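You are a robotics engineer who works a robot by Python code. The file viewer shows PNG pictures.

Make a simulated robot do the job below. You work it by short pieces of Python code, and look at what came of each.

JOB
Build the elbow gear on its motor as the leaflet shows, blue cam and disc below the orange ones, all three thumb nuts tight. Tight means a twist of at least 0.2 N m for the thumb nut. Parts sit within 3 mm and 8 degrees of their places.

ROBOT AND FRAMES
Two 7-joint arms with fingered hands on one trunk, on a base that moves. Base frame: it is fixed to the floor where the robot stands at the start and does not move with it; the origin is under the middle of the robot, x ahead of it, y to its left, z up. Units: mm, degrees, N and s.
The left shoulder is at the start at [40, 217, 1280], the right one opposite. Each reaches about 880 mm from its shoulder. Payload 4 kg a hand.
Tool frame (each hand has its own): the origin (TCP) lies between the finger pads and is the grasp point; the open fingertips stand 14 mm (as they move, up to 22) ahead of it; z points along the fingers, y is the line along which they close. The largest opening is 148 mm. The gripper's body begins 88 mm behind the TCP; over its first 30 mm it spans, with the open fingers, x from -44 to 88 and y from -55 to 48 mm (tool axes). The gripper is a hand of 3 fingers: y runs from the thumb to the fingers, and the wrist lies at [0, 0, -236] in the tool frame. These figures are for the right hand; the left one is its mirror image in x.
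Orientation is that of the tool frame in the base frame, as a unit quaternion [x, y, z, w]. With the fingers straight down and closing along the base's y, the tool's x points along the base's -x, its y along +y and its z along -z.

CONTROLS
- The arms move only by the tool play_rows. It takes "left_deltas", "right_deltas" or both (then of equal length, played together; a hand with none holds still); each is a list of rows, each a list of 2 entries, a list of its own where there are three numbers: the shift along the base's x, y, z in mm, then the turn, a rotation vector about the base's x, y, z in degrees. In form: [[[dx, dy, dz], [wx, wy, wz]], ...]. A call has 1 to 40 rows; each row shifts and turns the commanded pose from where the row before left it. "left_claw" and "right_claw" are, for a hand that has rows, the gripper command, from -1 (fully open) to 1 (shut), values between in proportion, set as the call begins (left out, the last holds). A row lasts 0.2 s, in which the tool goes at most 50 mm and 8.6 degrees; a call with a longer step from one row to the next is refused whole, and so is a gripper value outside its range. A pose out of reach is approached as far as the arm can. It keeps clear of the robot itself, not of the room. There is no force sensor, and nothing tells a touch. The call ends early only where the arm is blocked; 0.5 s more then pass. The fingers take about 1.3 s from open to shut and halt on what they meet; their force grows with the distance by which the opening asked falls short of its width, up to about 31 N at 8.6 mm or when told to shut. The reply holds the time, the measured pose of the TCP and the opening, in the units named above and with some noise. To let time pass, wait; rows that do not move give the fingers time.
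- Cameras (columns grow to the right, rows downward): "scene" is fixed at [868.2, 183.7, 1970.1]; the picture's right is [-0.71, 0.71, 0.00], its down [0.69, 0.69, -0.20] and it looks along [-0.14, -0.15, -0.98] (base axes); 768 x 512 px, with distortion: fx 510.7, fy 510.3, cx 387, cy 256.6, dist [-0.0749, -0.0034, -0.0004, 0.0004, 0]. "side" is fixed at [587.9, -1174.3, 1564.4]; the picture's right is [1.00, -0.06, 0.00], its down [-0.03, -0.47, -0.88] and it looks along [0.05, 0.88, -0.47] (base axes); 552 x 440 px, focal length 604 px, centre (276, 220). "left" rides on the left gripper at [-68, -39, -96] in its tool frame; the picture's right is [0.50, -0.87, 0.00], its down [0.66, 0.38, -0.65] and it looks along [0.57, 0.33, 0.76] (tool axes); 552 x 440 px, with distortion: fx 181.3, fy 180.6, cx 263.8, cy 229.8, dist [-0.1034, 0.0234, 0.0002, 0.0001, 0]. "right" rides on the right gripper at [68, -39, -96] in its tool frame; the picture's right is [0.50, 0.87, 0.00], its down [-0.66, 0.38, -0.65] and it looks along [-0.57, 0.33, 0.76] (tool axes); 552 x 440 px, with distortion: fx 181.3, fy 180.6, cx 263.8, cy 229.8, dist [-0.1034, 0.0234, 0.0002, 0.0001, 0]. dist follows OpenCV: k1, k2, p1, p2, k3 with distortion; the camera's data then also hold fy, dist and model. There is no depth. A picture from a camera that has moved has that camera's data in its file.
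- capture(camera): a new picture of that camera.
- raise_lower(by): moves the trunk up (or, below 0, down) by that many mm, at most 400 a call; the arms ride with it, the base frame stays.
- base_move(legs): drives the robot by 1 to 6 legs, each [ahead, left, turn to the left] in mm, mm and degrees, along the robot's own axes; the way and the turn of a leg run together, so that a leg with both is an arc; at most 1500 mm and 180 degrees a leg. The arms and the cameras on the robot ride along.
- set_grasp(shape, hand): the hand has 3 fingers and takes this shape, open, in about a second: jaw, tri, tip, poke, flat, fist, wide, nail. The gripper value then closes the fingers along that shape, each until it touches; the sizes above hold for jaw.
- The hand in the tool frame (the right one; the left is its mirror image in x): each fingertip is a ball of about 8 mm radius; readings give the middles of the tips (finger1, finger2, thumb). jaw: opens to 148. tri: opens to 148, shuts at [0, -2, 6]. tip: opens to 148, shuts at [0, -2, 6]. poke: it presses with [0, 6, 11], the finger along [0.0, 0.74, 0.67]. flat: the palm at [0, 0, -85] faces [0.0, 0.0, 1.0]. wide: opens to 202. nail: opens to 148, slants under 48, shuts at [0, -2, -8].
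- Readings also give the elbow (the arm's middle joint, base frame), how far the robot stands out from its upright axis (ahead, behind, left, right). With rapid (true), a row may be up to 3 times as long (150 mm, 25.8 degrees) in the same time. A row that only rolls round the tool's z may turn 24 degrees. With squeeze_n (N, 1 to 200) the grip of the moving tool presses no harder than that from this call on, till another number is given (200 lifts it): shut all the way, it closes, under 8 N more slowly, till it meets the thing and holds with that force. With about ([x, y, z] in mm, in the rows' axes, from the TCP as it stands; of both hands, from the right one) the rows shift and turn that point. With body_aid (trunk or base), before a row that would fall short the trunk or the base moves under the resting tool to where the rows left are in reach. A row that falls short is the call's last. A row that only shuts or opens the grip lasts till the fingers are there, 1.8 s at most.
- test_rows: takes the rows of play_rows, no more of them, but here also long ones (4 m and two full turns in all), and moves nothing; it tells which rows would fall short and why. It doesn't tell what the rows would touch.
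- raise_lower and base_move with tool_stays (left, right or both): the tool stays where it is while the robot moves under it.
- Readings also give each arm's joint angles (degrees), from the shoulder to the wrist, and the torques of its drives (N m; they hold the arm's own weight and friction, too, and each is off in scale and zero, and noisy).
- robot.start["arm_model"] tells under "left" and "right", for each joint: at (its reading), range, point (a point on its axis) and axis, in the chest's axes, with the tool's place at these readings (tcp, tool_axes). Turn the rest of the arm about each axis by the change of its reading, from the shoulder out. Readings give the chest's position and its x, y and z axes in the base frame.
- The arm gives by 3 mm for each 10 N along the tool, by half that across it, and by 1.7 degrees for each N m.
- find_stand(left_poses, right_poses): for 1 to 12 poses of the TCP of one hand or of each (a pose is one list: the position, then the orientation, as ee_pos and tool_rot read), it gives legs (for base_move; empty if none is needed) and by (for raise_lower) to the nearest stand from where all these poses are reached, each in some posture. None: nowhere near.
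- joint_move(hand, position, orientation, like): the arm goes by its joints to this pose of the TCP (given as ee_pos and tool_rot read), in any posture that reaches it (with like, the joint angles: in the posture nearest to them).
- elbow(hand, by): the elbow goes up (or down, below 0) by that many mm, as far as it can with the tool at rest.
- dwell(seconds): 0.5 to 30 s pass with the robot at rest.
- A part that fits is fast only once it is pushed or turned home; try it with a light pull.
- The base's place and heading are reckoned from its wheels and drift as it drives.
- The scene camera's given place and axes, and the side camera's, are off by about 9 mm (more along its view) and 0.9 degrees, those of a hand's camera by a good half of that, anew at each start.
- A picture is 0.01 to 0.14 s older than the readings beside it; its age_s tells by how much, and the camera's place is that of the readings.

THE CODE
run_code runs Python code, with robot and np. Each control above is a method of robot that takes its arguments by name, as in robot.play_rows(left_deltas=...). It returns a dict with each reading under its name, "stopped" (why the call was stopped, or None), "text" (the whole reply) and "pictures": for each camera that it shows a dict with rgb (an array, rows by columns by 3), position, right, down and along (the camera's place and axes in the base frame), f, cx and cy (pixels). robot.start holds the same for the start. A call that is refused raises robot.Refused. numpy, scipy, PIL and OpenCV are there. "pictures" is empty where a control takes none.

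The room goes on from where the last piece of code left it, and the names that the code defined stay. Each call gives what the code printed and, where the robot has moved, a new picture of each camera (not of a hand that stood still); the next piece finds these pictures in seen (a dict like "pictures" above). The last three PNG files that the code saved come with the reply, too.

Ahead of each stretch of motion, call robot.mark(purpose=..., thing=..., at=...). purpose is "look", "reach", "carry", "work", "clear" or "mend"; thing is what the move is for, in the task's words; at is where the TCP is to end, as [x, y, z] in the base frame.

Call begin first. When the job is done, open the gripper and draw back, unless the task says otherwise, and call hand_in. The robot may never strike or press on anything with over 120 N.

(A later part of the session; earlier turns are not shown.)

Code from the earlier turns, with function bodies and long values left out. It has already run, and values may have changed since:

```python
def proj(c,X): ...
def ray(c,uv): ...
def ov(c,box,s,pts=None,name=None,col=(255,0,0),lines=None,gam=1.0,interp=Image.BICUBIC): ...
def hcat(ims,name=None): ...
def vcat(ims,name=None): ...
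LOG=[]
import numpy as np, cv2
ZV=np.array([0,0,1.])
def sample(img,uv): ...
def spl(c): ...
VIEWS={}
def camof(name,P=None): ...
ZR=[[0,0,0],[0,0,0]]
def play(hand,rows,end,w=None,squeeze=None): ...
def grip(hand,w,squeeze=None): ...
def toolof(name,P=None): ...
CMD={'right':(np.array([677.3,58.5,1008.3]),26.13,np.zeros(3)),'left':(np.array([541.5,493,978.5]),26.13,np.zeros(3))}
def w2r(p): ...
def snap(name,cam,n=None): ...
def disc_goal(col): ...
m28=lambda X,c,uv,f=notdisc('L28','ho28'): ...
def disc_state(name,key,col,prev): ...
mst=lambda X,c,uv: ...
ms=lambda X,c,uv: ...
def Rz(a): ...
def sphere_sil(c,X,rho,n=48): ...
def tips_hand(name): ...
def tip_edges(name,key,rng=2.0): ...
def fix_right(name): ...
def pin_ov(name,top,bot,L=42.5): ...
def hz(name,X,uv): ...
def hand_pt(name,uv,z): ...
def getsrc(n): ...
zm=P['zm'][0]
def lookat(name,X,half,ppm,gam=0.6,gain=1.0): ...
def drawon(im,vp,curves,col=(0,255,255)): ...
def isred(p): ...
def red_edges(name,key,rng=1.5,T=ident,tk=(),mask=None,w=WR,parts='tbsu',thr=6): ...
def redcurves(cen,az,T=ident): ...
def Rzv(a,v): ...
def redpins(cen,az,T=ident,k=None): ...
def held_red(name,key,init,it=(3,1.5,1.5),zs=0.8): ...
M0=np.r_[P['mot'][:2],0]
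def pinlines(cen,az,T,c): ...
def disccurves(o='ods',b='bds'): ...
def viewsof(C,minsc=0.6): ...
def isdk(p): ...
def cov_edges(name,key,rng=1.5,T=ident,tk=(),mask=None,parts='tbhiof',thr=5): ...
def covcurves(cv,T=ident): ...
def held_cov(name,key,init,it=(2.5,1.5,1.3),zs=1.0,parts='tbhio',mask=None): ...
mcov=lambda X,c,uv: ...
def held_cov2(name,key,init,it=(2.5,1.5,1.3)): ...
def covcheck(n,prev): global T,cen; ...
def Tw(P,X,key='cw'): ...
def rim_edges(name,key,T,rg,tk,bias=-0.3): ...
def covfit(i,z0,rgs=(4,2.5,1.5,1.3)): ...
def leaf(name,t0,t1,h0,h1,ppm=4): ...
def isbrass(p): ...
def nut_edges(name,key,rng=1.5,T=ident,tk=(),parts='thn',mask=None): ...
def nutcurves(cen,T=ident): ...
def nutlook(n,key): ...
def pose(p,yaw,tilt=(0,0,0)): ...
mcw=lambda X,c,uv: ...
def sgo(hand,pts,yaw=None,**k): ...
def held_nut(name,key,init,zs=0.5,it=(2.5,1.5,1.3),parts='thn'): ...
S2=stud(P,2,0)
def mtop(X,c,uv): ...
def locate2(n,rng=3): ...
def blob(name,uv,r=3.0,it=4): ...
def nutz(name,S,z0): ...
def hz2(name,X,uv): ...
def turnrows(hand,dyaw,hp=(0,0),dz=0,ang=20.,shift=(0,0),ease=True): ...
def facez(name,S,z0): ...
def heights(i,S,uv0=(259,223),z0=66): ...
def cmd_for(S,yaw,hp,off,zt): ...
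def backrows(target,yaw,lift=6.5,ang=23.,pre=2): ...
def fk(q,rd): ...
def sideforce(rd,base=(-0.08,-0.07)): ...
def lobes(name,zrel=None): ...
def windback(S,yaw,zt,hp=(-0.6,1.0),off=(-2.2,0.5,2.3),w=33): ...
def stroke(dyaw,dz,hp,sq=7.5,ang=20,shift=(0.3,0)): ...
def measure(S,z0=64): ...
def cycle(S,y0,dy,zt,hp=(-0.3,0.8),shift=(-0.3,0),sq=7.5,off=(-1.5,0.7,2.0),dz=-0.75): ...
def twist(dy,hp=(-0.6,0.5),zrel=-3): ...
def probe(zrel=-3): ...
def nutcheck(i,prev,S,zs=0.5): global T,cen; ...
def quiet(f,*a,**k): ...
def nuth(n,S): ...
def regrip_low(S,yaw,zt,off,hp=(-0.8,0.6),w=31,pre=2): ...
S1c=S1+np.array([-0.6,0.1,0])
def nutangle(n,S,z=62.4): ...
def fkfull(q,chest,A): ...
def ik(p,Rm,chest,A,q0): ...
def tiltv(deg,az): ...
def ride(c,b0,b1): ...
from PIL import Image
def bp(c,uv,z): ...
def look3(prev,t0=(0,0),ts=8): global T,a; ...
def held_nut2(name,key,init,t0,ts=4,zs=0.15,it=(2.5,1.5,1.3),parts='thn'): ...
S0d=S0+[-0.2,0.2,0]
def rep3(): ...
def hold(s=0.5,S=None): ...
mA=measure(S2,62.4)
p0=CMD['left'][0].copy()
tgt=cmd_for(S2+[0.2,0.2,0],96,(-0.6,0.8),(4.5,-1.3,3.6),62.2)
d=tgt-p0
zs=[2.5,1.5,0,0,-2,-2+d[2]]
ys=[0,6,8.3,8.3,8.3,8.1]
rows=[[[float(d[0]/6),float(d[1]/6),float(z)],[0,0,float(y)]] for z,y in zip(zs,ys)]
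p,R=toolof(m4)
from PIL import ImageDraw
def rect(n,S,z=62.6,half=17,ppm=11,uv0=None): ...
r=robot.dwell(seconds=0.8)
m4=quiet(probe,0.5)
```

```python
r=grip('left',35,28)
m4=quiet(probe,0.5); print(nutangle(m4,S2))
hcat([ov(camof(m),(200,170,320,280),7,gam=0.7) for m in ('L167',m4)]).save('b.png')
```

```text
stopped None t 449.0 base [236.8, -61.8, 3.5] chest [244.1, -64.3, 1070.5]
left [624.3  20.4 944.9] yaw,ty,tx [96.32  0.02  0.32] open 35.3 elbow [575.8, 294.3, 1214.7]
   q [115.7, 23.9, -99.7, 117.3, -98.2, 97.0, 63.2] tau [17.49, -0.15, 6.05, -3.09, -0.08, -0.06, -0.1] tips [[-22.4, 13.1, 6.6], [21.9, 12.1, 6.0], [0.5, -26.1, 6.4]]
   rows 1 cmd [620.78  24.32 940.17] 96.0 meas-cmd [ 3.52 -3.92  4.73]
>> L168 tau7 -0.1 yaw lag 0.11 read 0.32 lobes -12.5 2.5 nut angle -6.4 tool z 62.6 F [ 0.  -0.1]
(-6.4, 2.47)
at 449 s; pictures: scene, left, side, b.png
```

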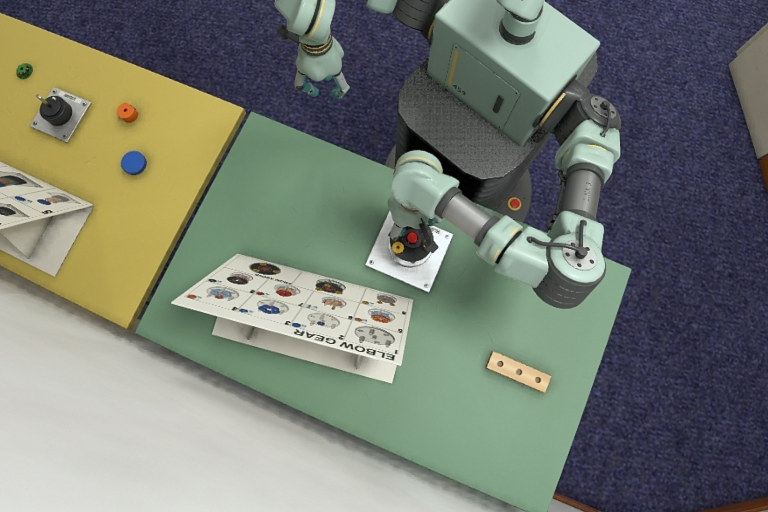

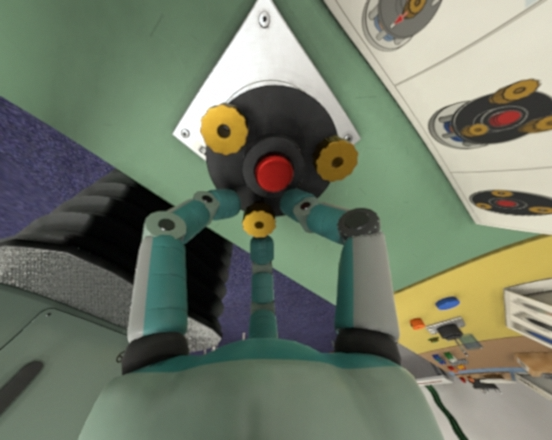

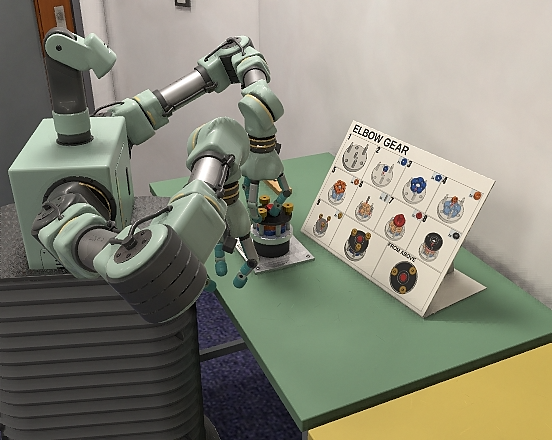

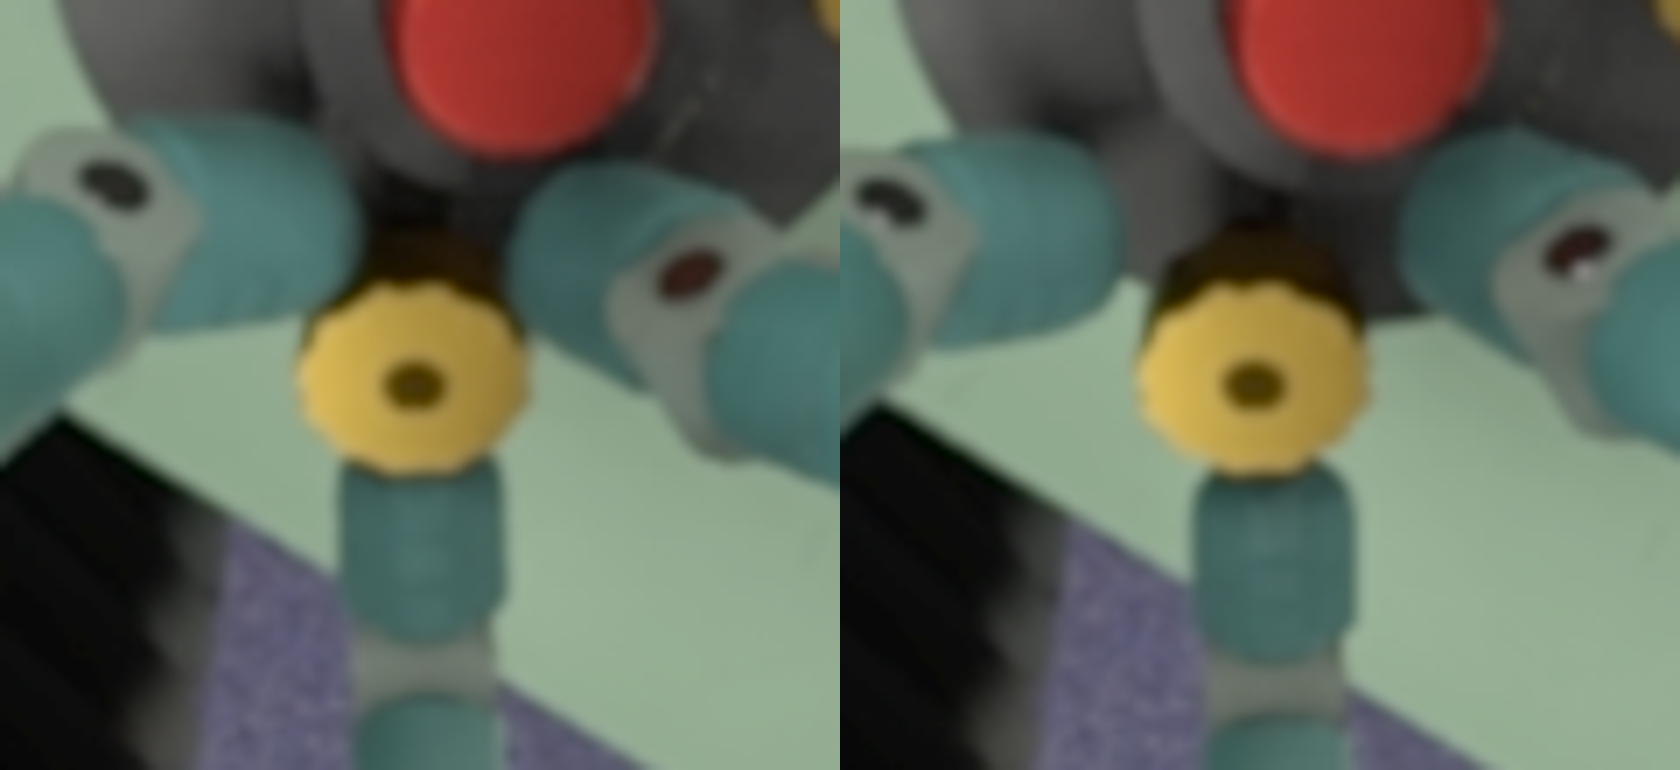

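```python
robot.mark(purpose='work',thing='thumb nut',at=[float(v) for v in CMD['left'][0]])
r=grip('left',13,28)
m5=quiet(probe,0.5); print('closed: angle',nutangle(m5,S2))
m6=quiet(twist,-32,(-0.6,0.6),0.5); print('angle',nutangle(m6,S2),LOG[-1]['left_fingertips'],LOG[-1]['left_opening'],LOG[-1]['left_joint torques'])
vcat([hcat([ov(camof(m),(210,180,305,270),8,gam=0.7) for m in (m5,m6)]),hcat([rect(m,S2) for m in (m4,m5,m6)])]).save('b.png')
```

```text
stopped None t 450.5 base [236.8, -61.8, 3.5] chest [244.2, -64.2, 1070.5]
left [624.2  21.2 943.3] yaw,ty,tx [96.32  0.02  0.32] open 24.9 elbow [575.8, 294.3, 1214.7]
   q [115.6, 23.8, -99.7, 117.3, -98.2, 97.0, 63.2] tau [18.68, -0.18, 6.89, -3.73, -0.21, -0.07, -0.09] tips [[-14.8, 9.5, 5.1], [15.2, 8.9, 4.2], [-0.3, -15.1, 3.9]]
   rows 1 cmd [620.78  24.32 940.17] 96.0 meas-cmd [ 3.42 -3.12  3.13]
>> L169 tau7 -0.09 yaw lag 0.12 read 0.32 lobes -12.6 2.33 nut angle -6.5 tool z 61.5 F [-0.5 -0.3]
closed: angle (-6.4, 2.41)
>> L170 tau7 -0.35 yaw lag 0.4 read 0.68 lobes -3.0 0.24 nut angle 1.4 tool z 61.5 F [-1.5 -1.2]
angle (-8.2, 1.15) [[-11.8, 15.1, 4.6], [16.5, 3.0, 3.2], [0.2, -15.2, 2.7]] 24.5 [19.25, 0.82, 6.63, -3.47, -0.46, -0.04, -0.35]
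at 452 s; pictures: scene, left, side, b.png
```

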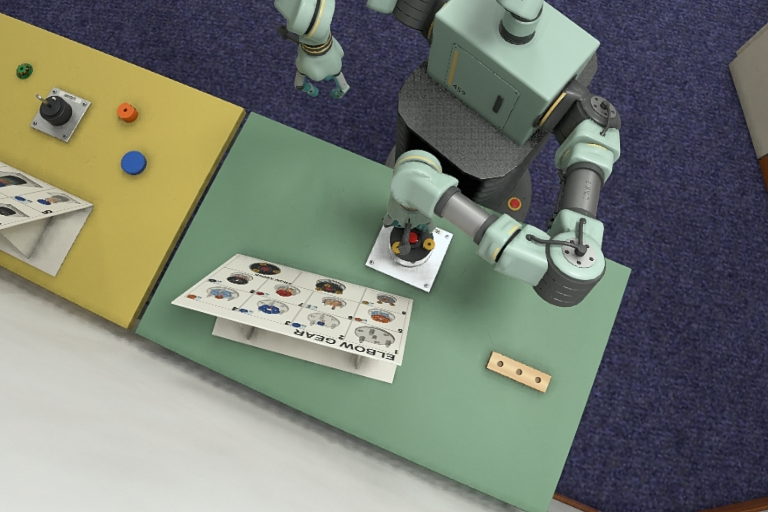

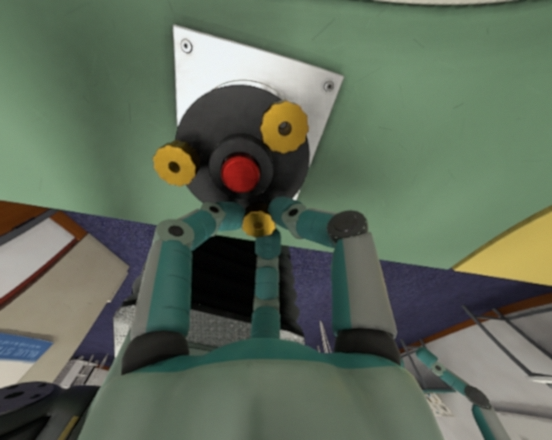

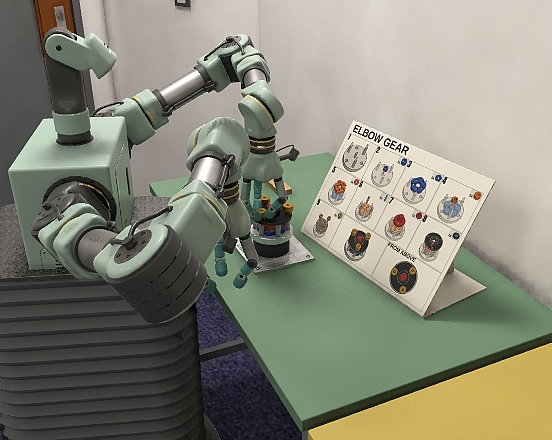

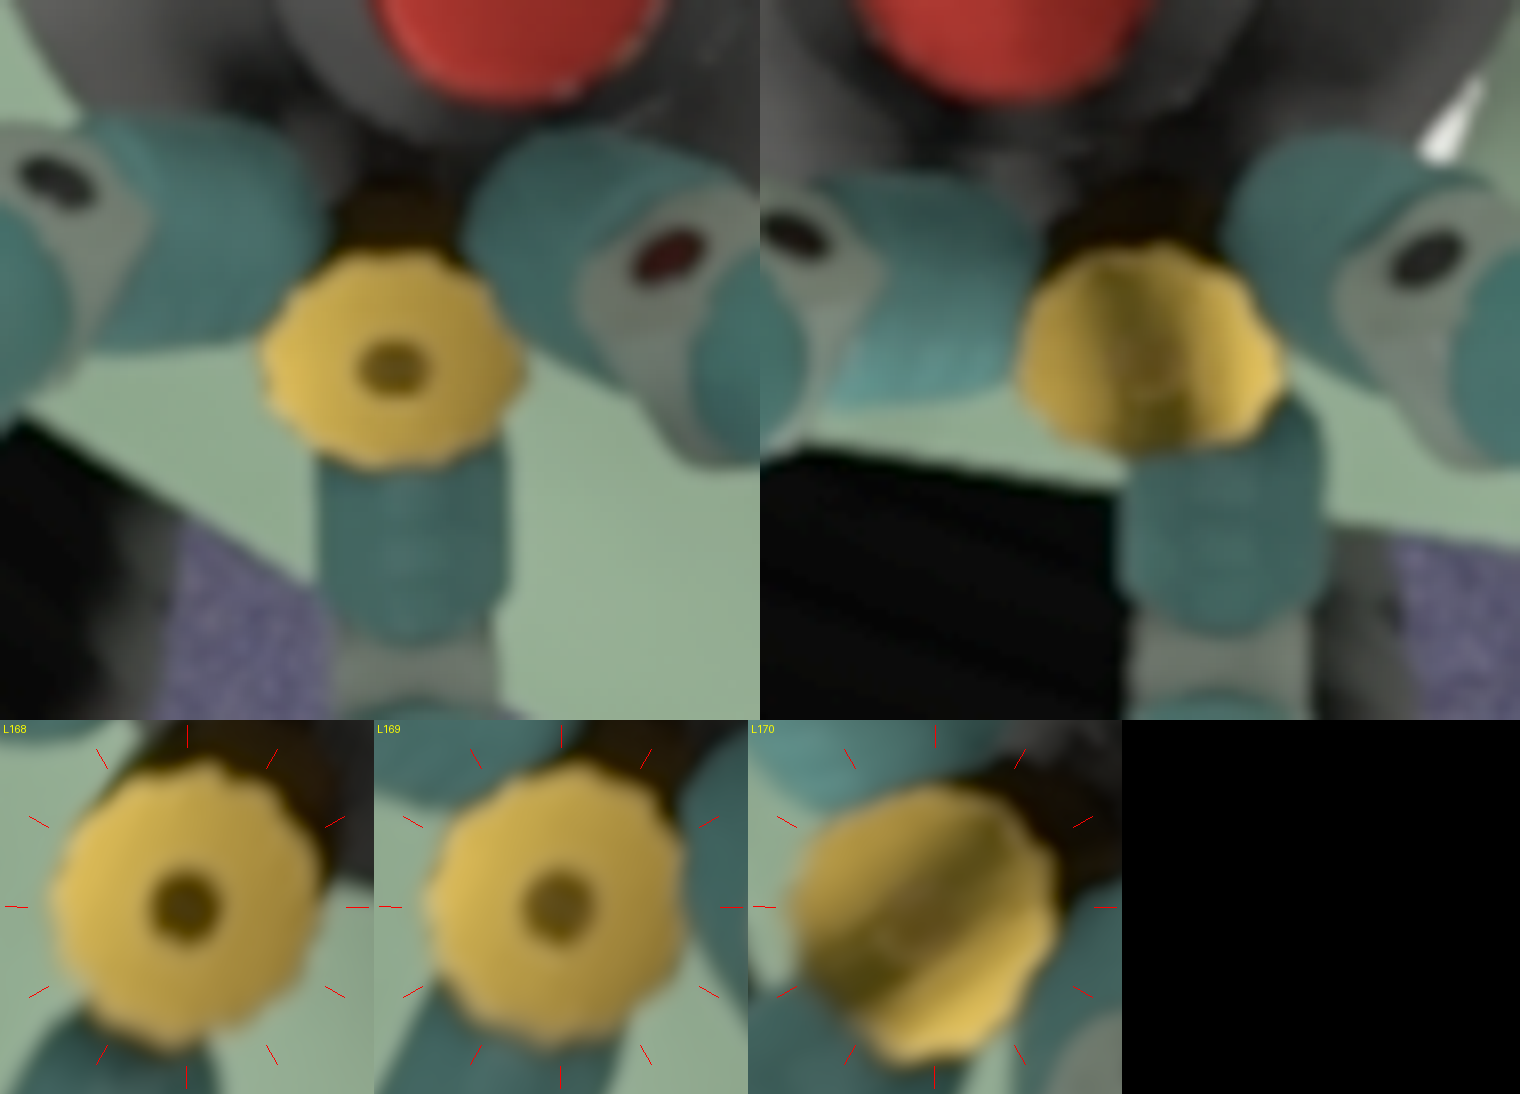

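```python
m7=hold(0.5,S2)
vcat([hcat([ov(camof(m),(210,180,305,270),8,gam=0.7) for m in (m6,m7)]),hcat([rect(m,S2,uv0=uv) for m,uv in ((m5,None),(m6,(259,225)),(m7,(259,225)))])]).save('b.png')
```

```text
>> L171 tau7 -0.34 yaw lag 0.46 read 0.78 lobes 0.0 0.43 nut angle 4.5 tool z 61.6 F [-2.1 -2.2]
   angle (4.3, 0.23) [[-12.6, 13.4, 4.3], [16.5, 3.0, 3.2], [0.2, -15.2, 2.7]] 24.8 [18.93, 0.93, 6.52, -3.65, -0.61, 0.08, -0.34]
at 453 s; pictures: scene, side, b.png
```

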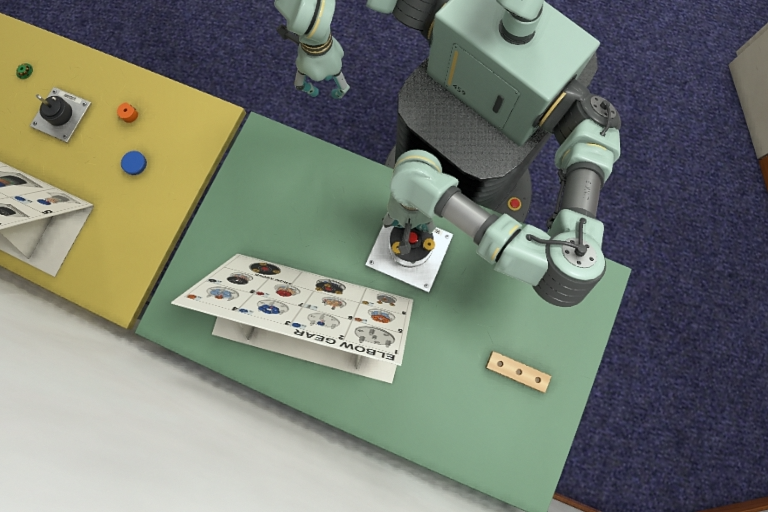

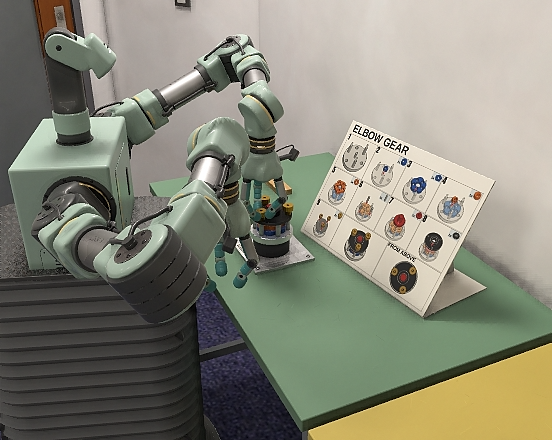

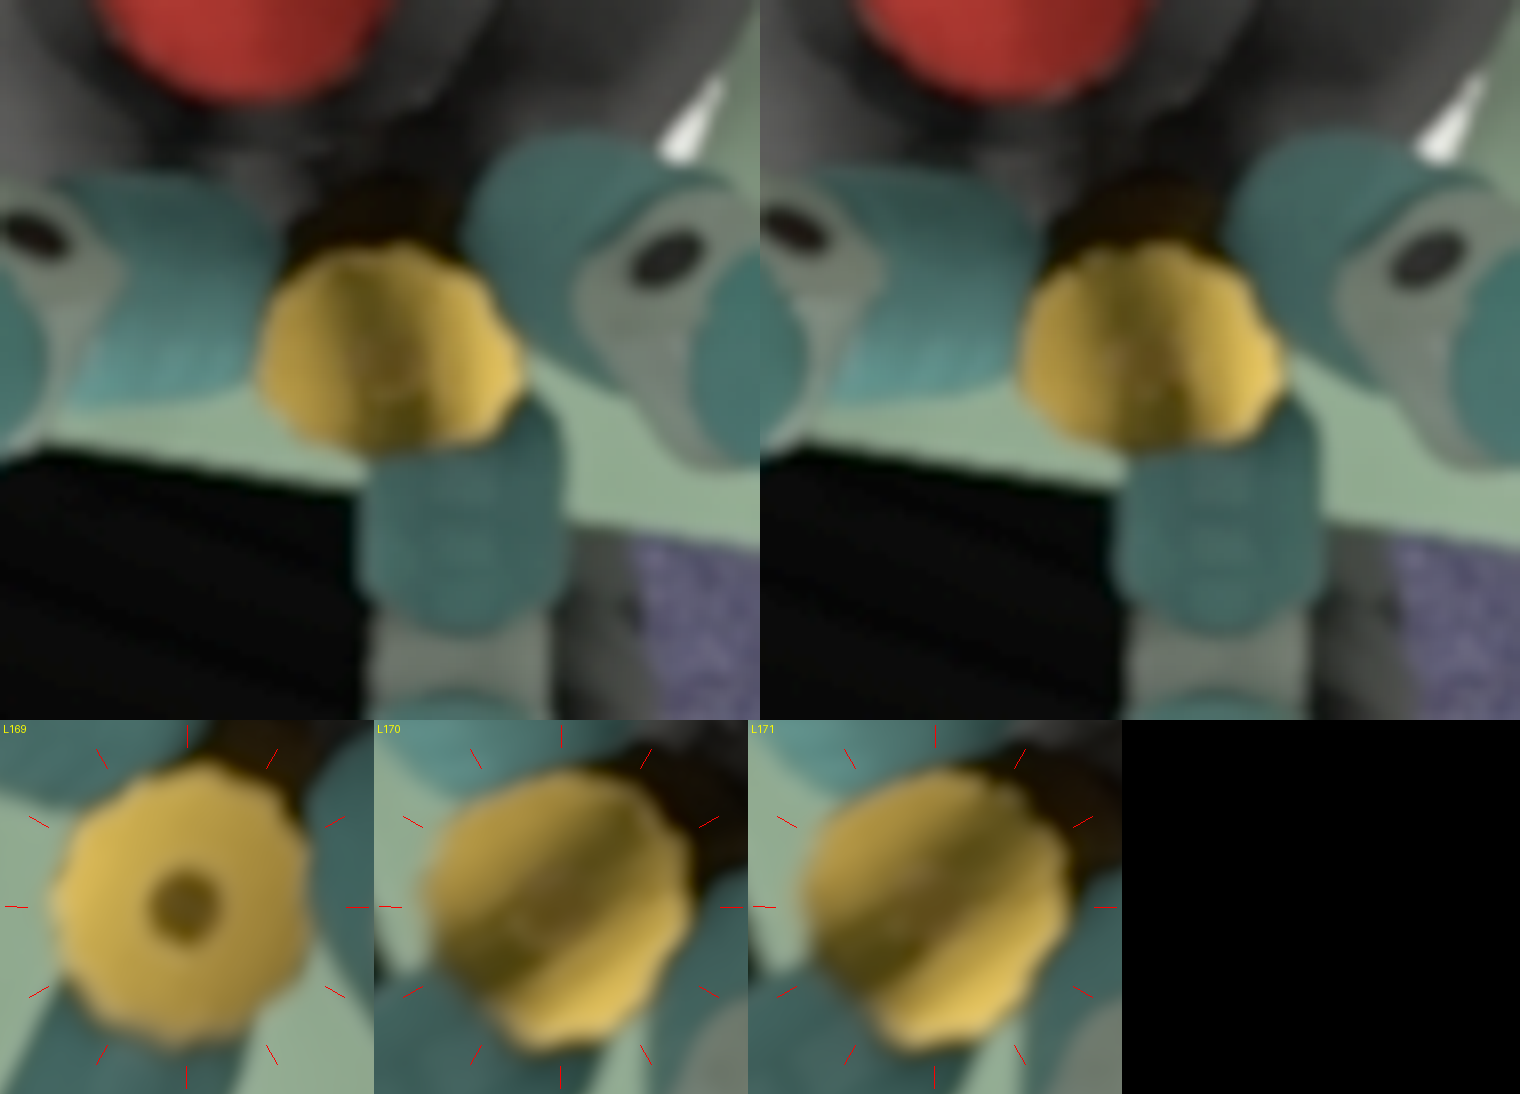

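```python
m8=quiet(twist,-8,(-0.6,0.6),0.5); print('angle',nutangle(m8,S2),LOG[-1]['left_fingertips'],LOG[-1]['left_opening'],LOG[-1]['left_joint torques'])
vcat([hcat([ov(camof(m),(210,180,305,270),8,gam=0.7) for m in (m7,m8)]),hcat([rect(m,S2,uv0=uv) for m,uv in ((m5,None),(m7,(259,225)),(m8,None))])]).save('b.png')
```

```text
>> L172 tau7 -0.07 yaw lag -0.38 read -0.05 lobes -9.0 0.89 nut angle -13.4 tool z 62.7 F [  0. -21.]
angle (13.9, 0.8) [[-7.5, -13.1, -3.6], [7.0, 7.9, 3.1], [0.1, -5.2, -0.1]] 13.3 [20.04, 5.63, 1.68, -2.8, -0.38, 3.66, -0.07]
at 454 s; pictures: scene, left, side, b.png
```

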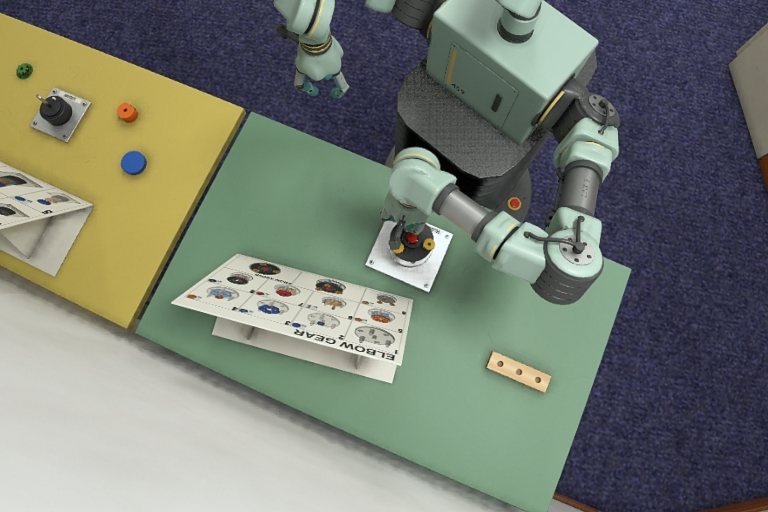

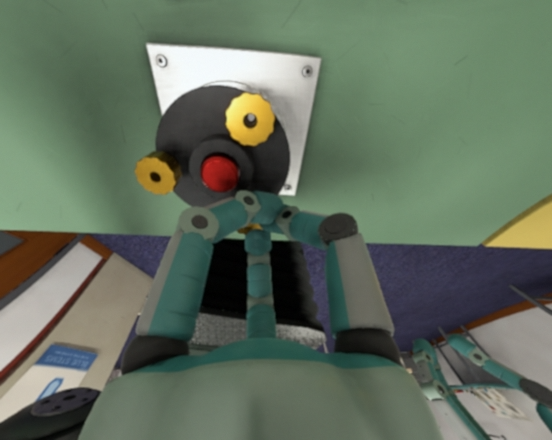

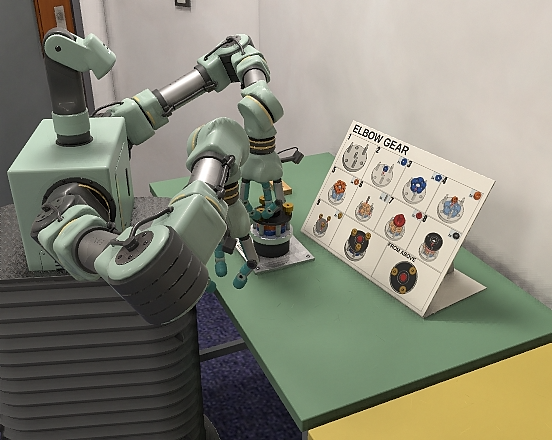

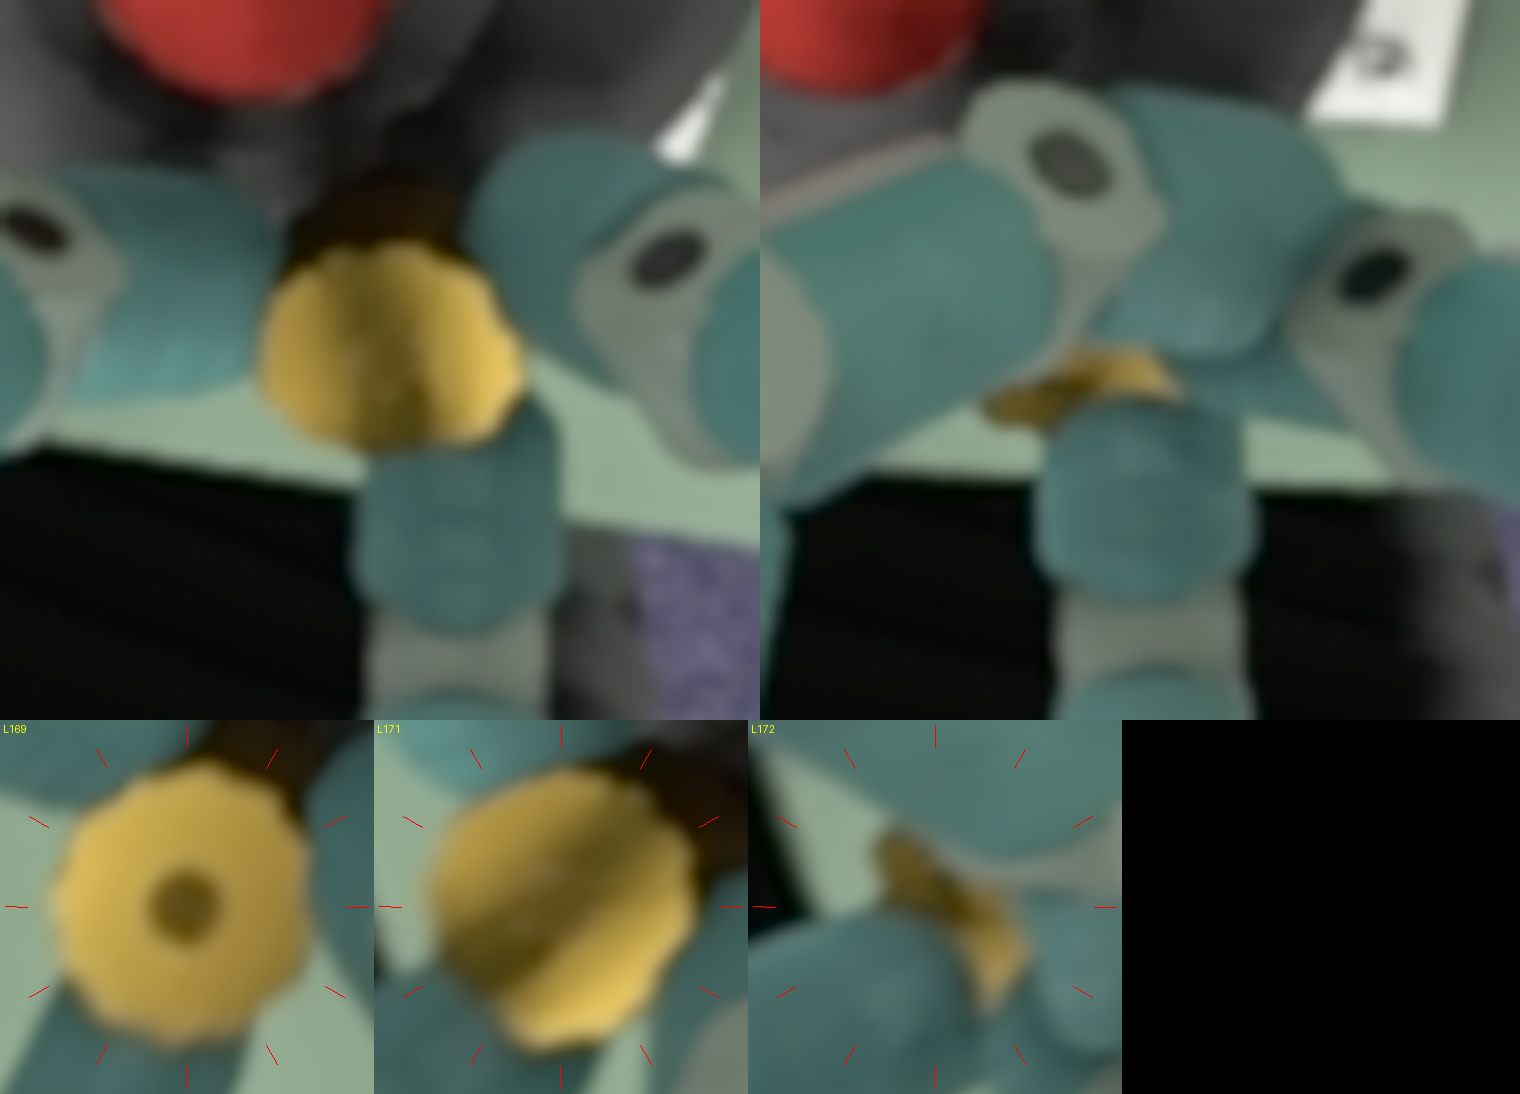

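```python
p0=CMD['left'][0].copy()
tgt=cmd_for(S1c,95,(-0.6,0.8),(4.2,-1.4,3.7),62.2)
robot.mark(purpose='reach',thing='thumb nut',at=[float(v) for v in tgt])
d=tgt-p0
X=[np.zeros(3),np.array([0,0,2.]),np.array([0,0,6.]),np.array([0,0,13.]),np.r_[d[:2]*0.06,20],np.r_[d[:2]*0.3,25],np.r_[d[:2]*0.66,25],np.r_[d[:2]*0.92,22],np.r_[d[:2],15],np.r_[d[:2],8],np.r_[d[:2],3],d]
ys=[0,0,4,6,7,7,7,5,3,0,0]
rows=[[[float(v) for v in b-a],[0,0,float(y)]] for a,b,y in zip(X[:-1],X[1:],ys)]
print(sum(ys)+CMD['left'][1],d)
t=robot.test_rows(left_deltas=rows)['text']; assert 'every row' in t,t
# first part: free of the nut, over to above the next one
r=play('left',rows[:7],(p0+X[7],CMD['left'][1]+sum(ys[:7]),np.zeros(3)),w=35)
tips=np.array(r['left_fingertips']); rad=np.hypot(tips[:,0],tips[:,1]); print(rad)
assert rad.min()>23
r=play('left',rows[7:],(tgt,95.,np.zeros(3)),w=32)
mB=measure(S1c,62.4); p,R=toolof(mB)
print('tool',(p-S1c-zm*ZV).round(2),'nut in hand',Rzv(-95,(S1c-p)[:2]).round(2),'angles A,B,3',nutangle(mB,S2),nutangle(mB,S1c),nutangle(mB,S0d))
vcat([hcat([ov(camof(mB),(170,150,350,330),5,gam=0.7),lookat('D'+mB[1:],np.r_[M0[:2],zm+52],75,6,0.6)[0]]),hcat([rect(mB,S) for S in (S2,S1c,S0d)])]).save('b.png')
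```

```text
95.0 [ 8.98 65.41 -0.1 ]
stopped None t 456.0 base [236.8, -61.8, 3.5] chest [244.1, -63.6, 1069.9]
left [633.9  79.8 966.1] yaw,ty,tx [87.57  0.32  0.01] open 35.0 elbow [543.1, 342.2, 1222.6]
   q [119.4, 32.9, -101.9, 117.5, -97.0, 100.3, 43.8] tau [17.52, -1.66, 5.93, -3.31, -0.1, 0.02, -0.12] tips [[-21.8, 11.6, 5.6], [21.7, 13.4, 5.1], [-0.2, -25.2, 6.1]]
   rows 7 cmd [629.34  84.   962.17] 87.0 meas-cmd [ 4.56 -4.2   3.93]
[24.69 25.5  25.2 ]
stopped None t 457.1 base [236.8, -61.8, 3.5] chest [244.2, -63.4, 1069.9]
left [633.7  86.  944. ] yaw,ty,tx [95.27  0.25  0.23] open 32.2 elbow [545.2, 345.9, 1213.5]
   q [116.9, 33.6, -102.6, 119.1, -99.3, 98.8, 53.1] tau [16.63, -1.2, 6.04, -2.8, -0.17, -0.11, -0.06] tips [[-20.4, 12.4, 6.0], [19.4, 12.0, 5.0], [-0.2, -23.8, 5.8]]
   rows 4 cmd [630.06  89.24 940.07] 95.0 meas-cmd [ 3.64 -3.24  3.93]
L173 tool from camera [631.21  82.   944.54] [95.03  0.31  0.2 ] (reckoned)-cmd [ 1.91 -4.54  4.46]
L173 tool [632.94  84.29 943.72] [94.97  0.28  0.18] -cmd [ 3.63 -2.25  3.64] sd [0.14 0.11 0.1 ]
173 px [260.4  224.33] hand cam 62.76 [ 0.43 -0.  ] side face 63.08 side hole (np.float64(63.14), array([0.25, 0.  ])) tool 62.14 cmd 58.5 read 62.43
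tool [ 0.18 -0.18 62.14] nut in hand [0.2  0.16 0.  ] angles A,B,3 (-9.2, 0.74) (4.9, 2.86) (-5.8, 0.08)
at 457 s; pictures: scene, left, side, b.png
```

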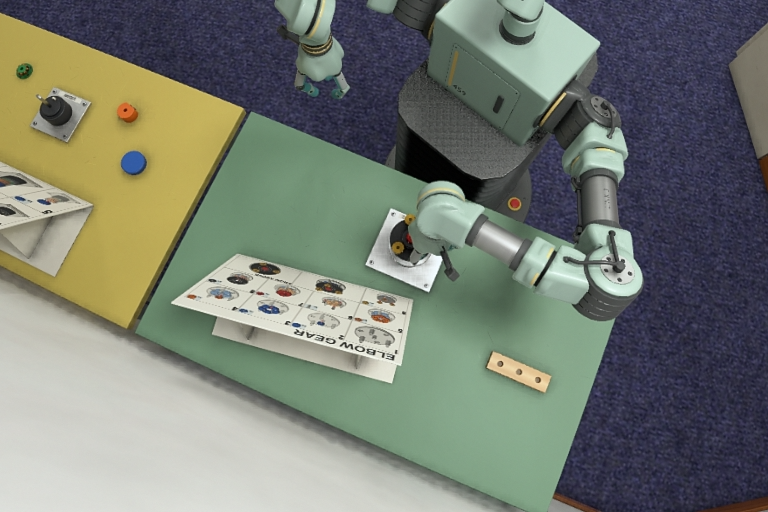

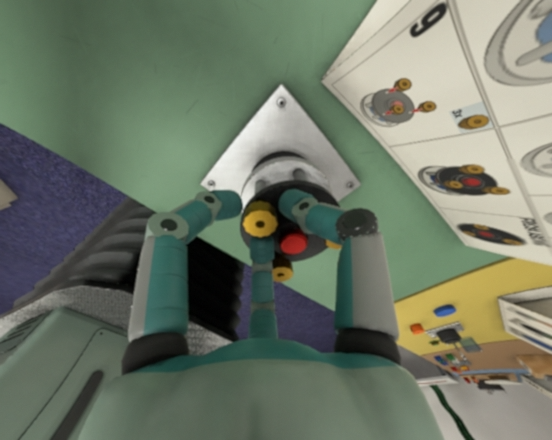

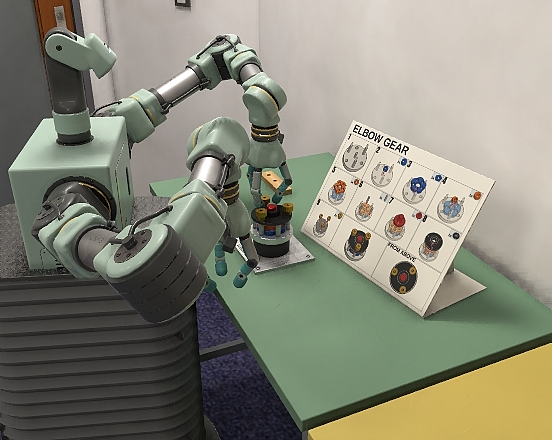

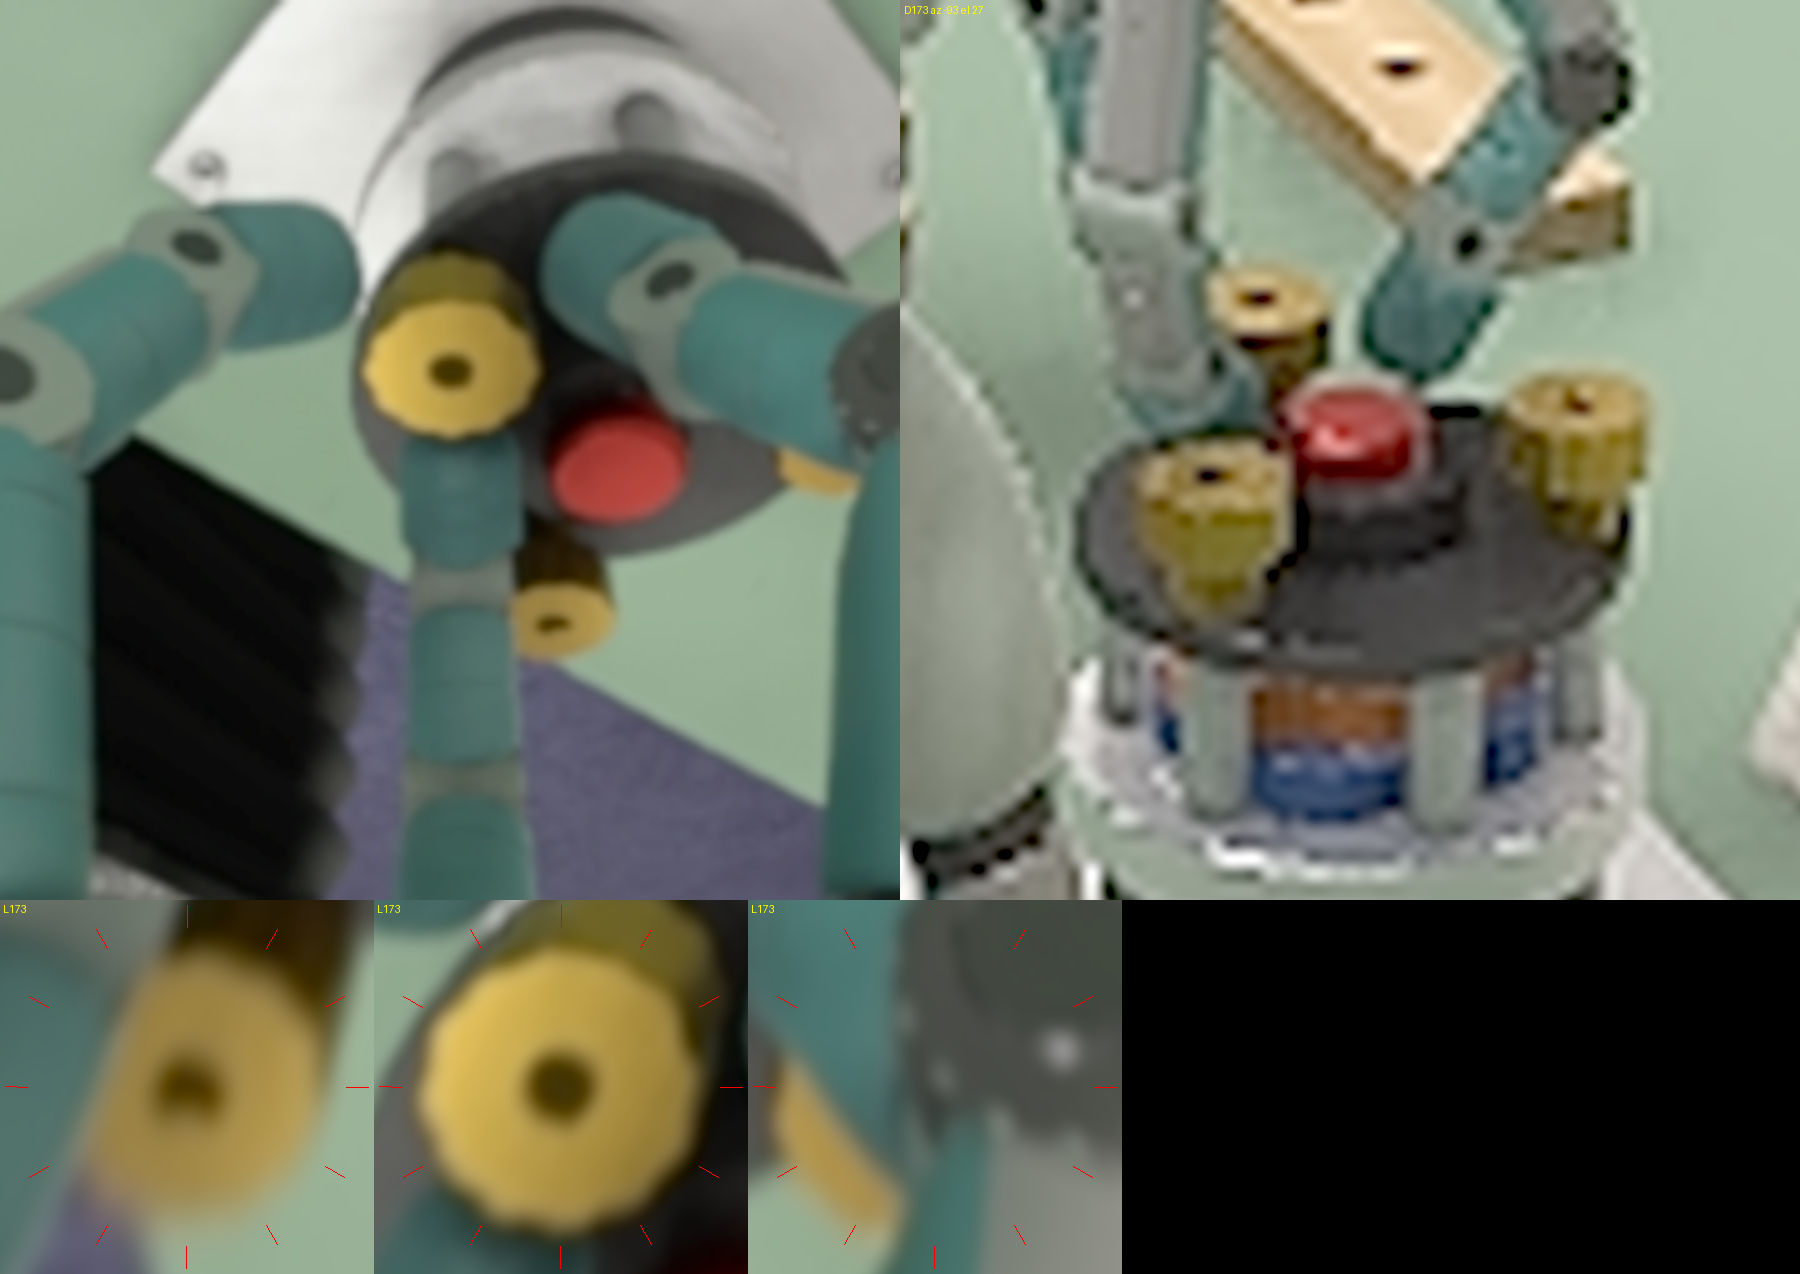

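```python
tgt=CMD['left'][0]+[0.5,0.8,0]
robot.mark(purpose='work',thing='thumb nut',at=[float(v) for v in tgt])
r=play('left',[[[0.5,0.8,0],[0,0,0]]]+[ZR]*3,(tgt,95.,np.zeros(3)),w=13,squeeze=28)
m5=quiet(probe,0.5); print('closed: angle',nutangle(m5,S1c))
m6=quiet(twist,-32,(-0.6,0.6),0.5); print('angle',nutangle(m6,S1c),LOG[-1]['left_fingertips'],LOG[-1]['left_opening'],LOG[-1]['left_joint torques'])
vcat([hcat([ov(camof(m),(210,180,305,270),8,gam=0.7) for m in (m5,m6)]),hcat([rect(m,S1c) for m in (mB,m5,m6)])]).save('b.png')
```

```text
stopped None t 459.2 base [236.8, -61.8, 3.5] chest [244.6, -63.1, 1069.9]
left [634.7  86.1 942.5] yaw,ty,tx [95.43  0.33  0.15] open 21.7 elbow [548.1, 354.7, 1209.4]
   q [116.8, 33.8, -102.7, 119.0, -99.5, 98.7, 52.9] tau [18.79, -1.99, 7.63, -2.75, 0.37, 0.0, -0.09] tips [[-16.5, 7.9, 4.6], [15.8, 8.3, 5.0], [-0.9, -14.8, 5.0]]
   rows 4 cmd [630.56  90.04 940.07] 95.0 meas-cmd [ 4.14 -3.94  2.43]
>> L174 tau7 -0.09 yaw lag 0.03 read 0.43 lobes -0.6 2.81 nut angle 4.4 tool z 60.9 F [1.7 1.1]
closed: angle (4.6, 2.95)
>> L175 tau7 -0.33 yaw lag 0.33 read 0.76 lobes 5.3 1.22 nut angle 8.6 tool z 61.4 F [ 2.6 -0.3]
angle (7.9, 1.25) [[-11.6, 13.8, 4.4], [16.8, 2.8, 4.2], [-0.1, -15.1, 3.9]] 21.9 [18.89, -1.31, 7.32, -2.55, 0.52, 0.34, -0.33]
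at 461 s; pictures: scene, left, side, b.png
```

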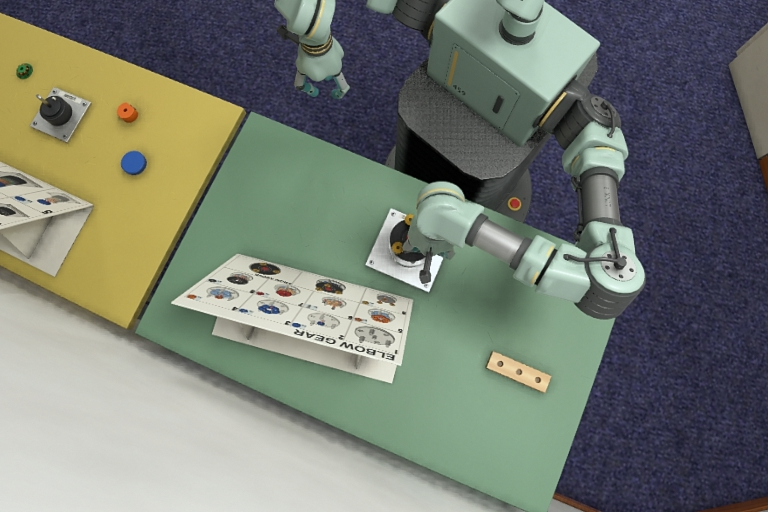

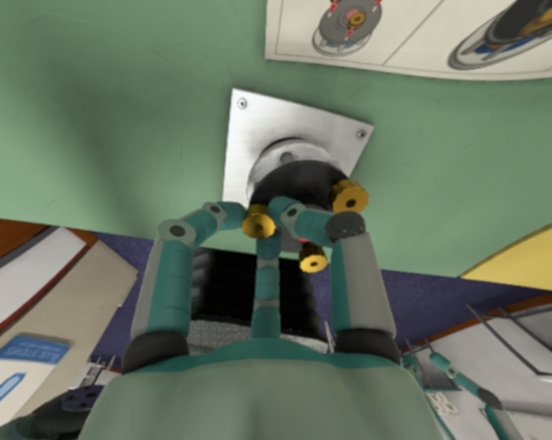

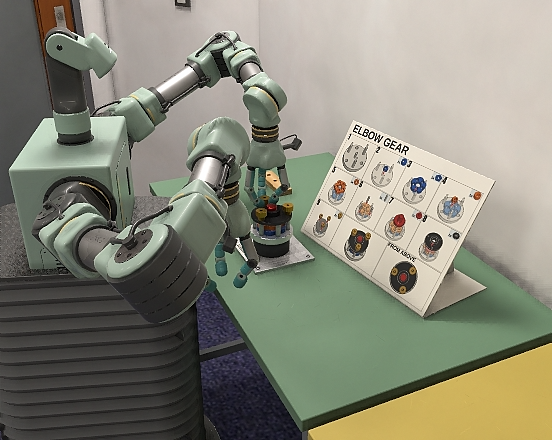

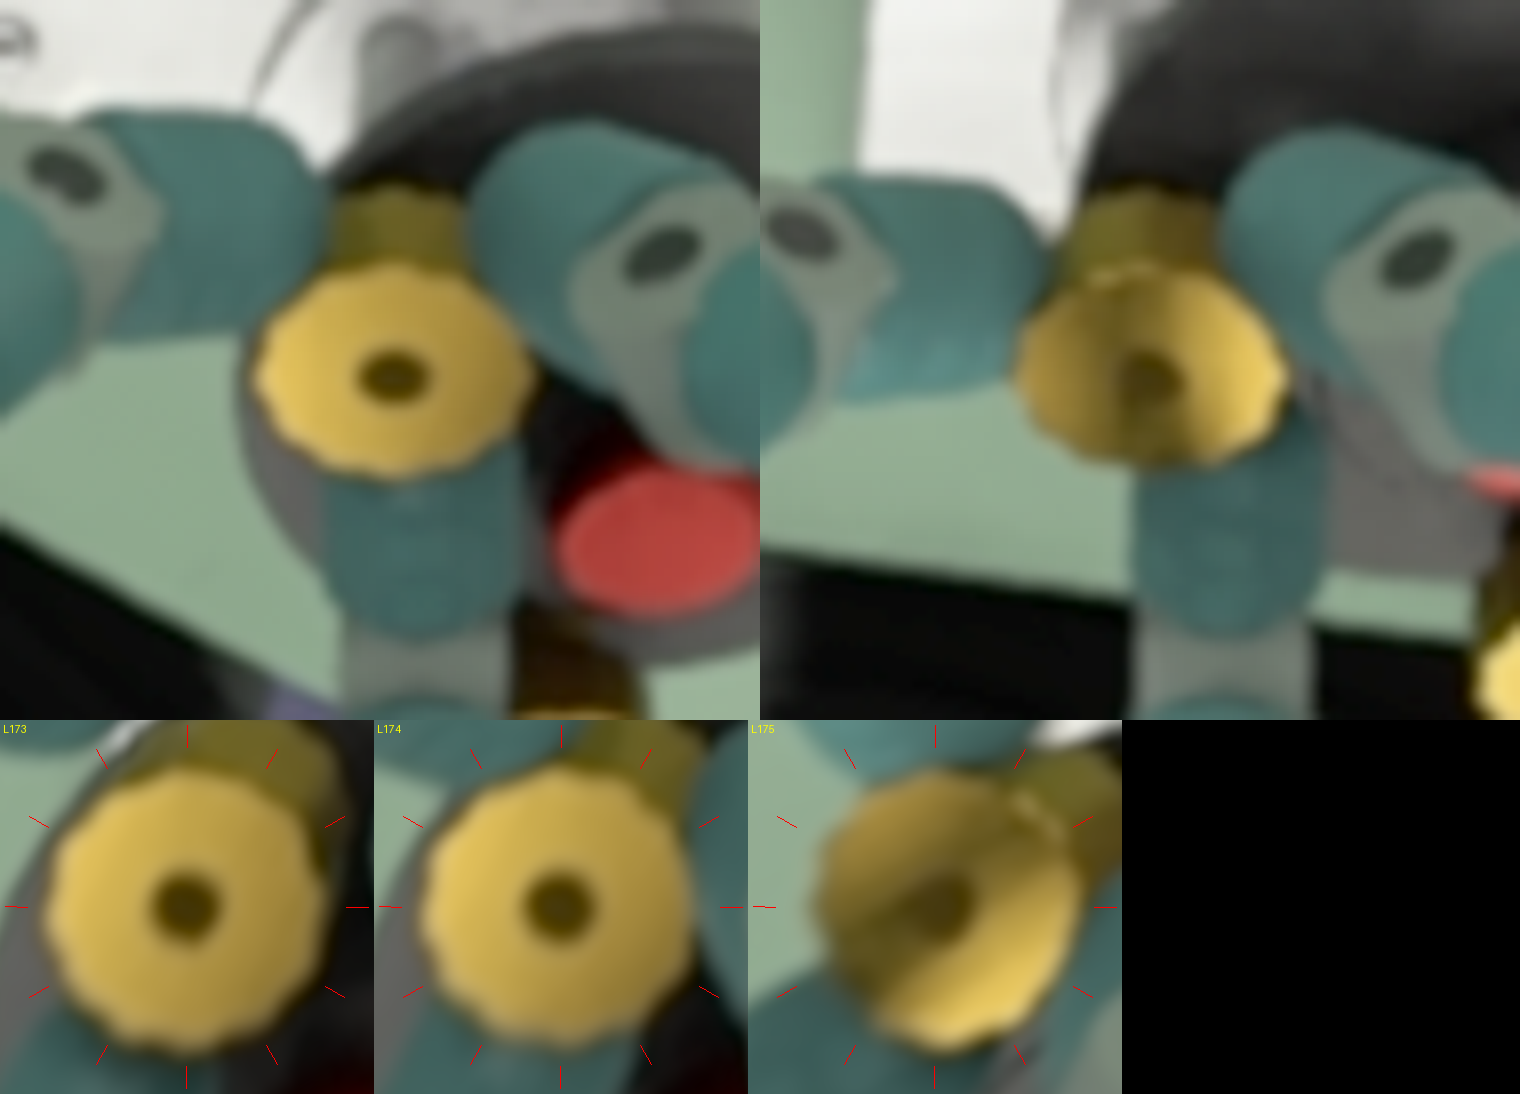

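```python
m7=hold(0.5,S1c)
vcat([hcat([ov(camof(m),(210,180,305,270),8,gam=0.7) for m in (m6,m7)]),hcat([rect(m,S1c) for m in (m5,m6,m7)])]).save('b.png')
```

```text
>> L176 tau7 -0.22 yaw lag 0.24 read 0.76 lobes 1.4 0.49 nut angle 4.6 tool z 62.4 F [-4.2 -5.3]
   angle (2.6, 0.91) [[-12.9, 9.6, 3.8], [10.6, 8.2, 3.5], [-0.2, -14.2, 4.2]] 21.1 [19.11, 0.05, 6.51, -4.34, -1.33, 0.18, -0.22]
at 462 s; pictures: scene, side, b.png
```

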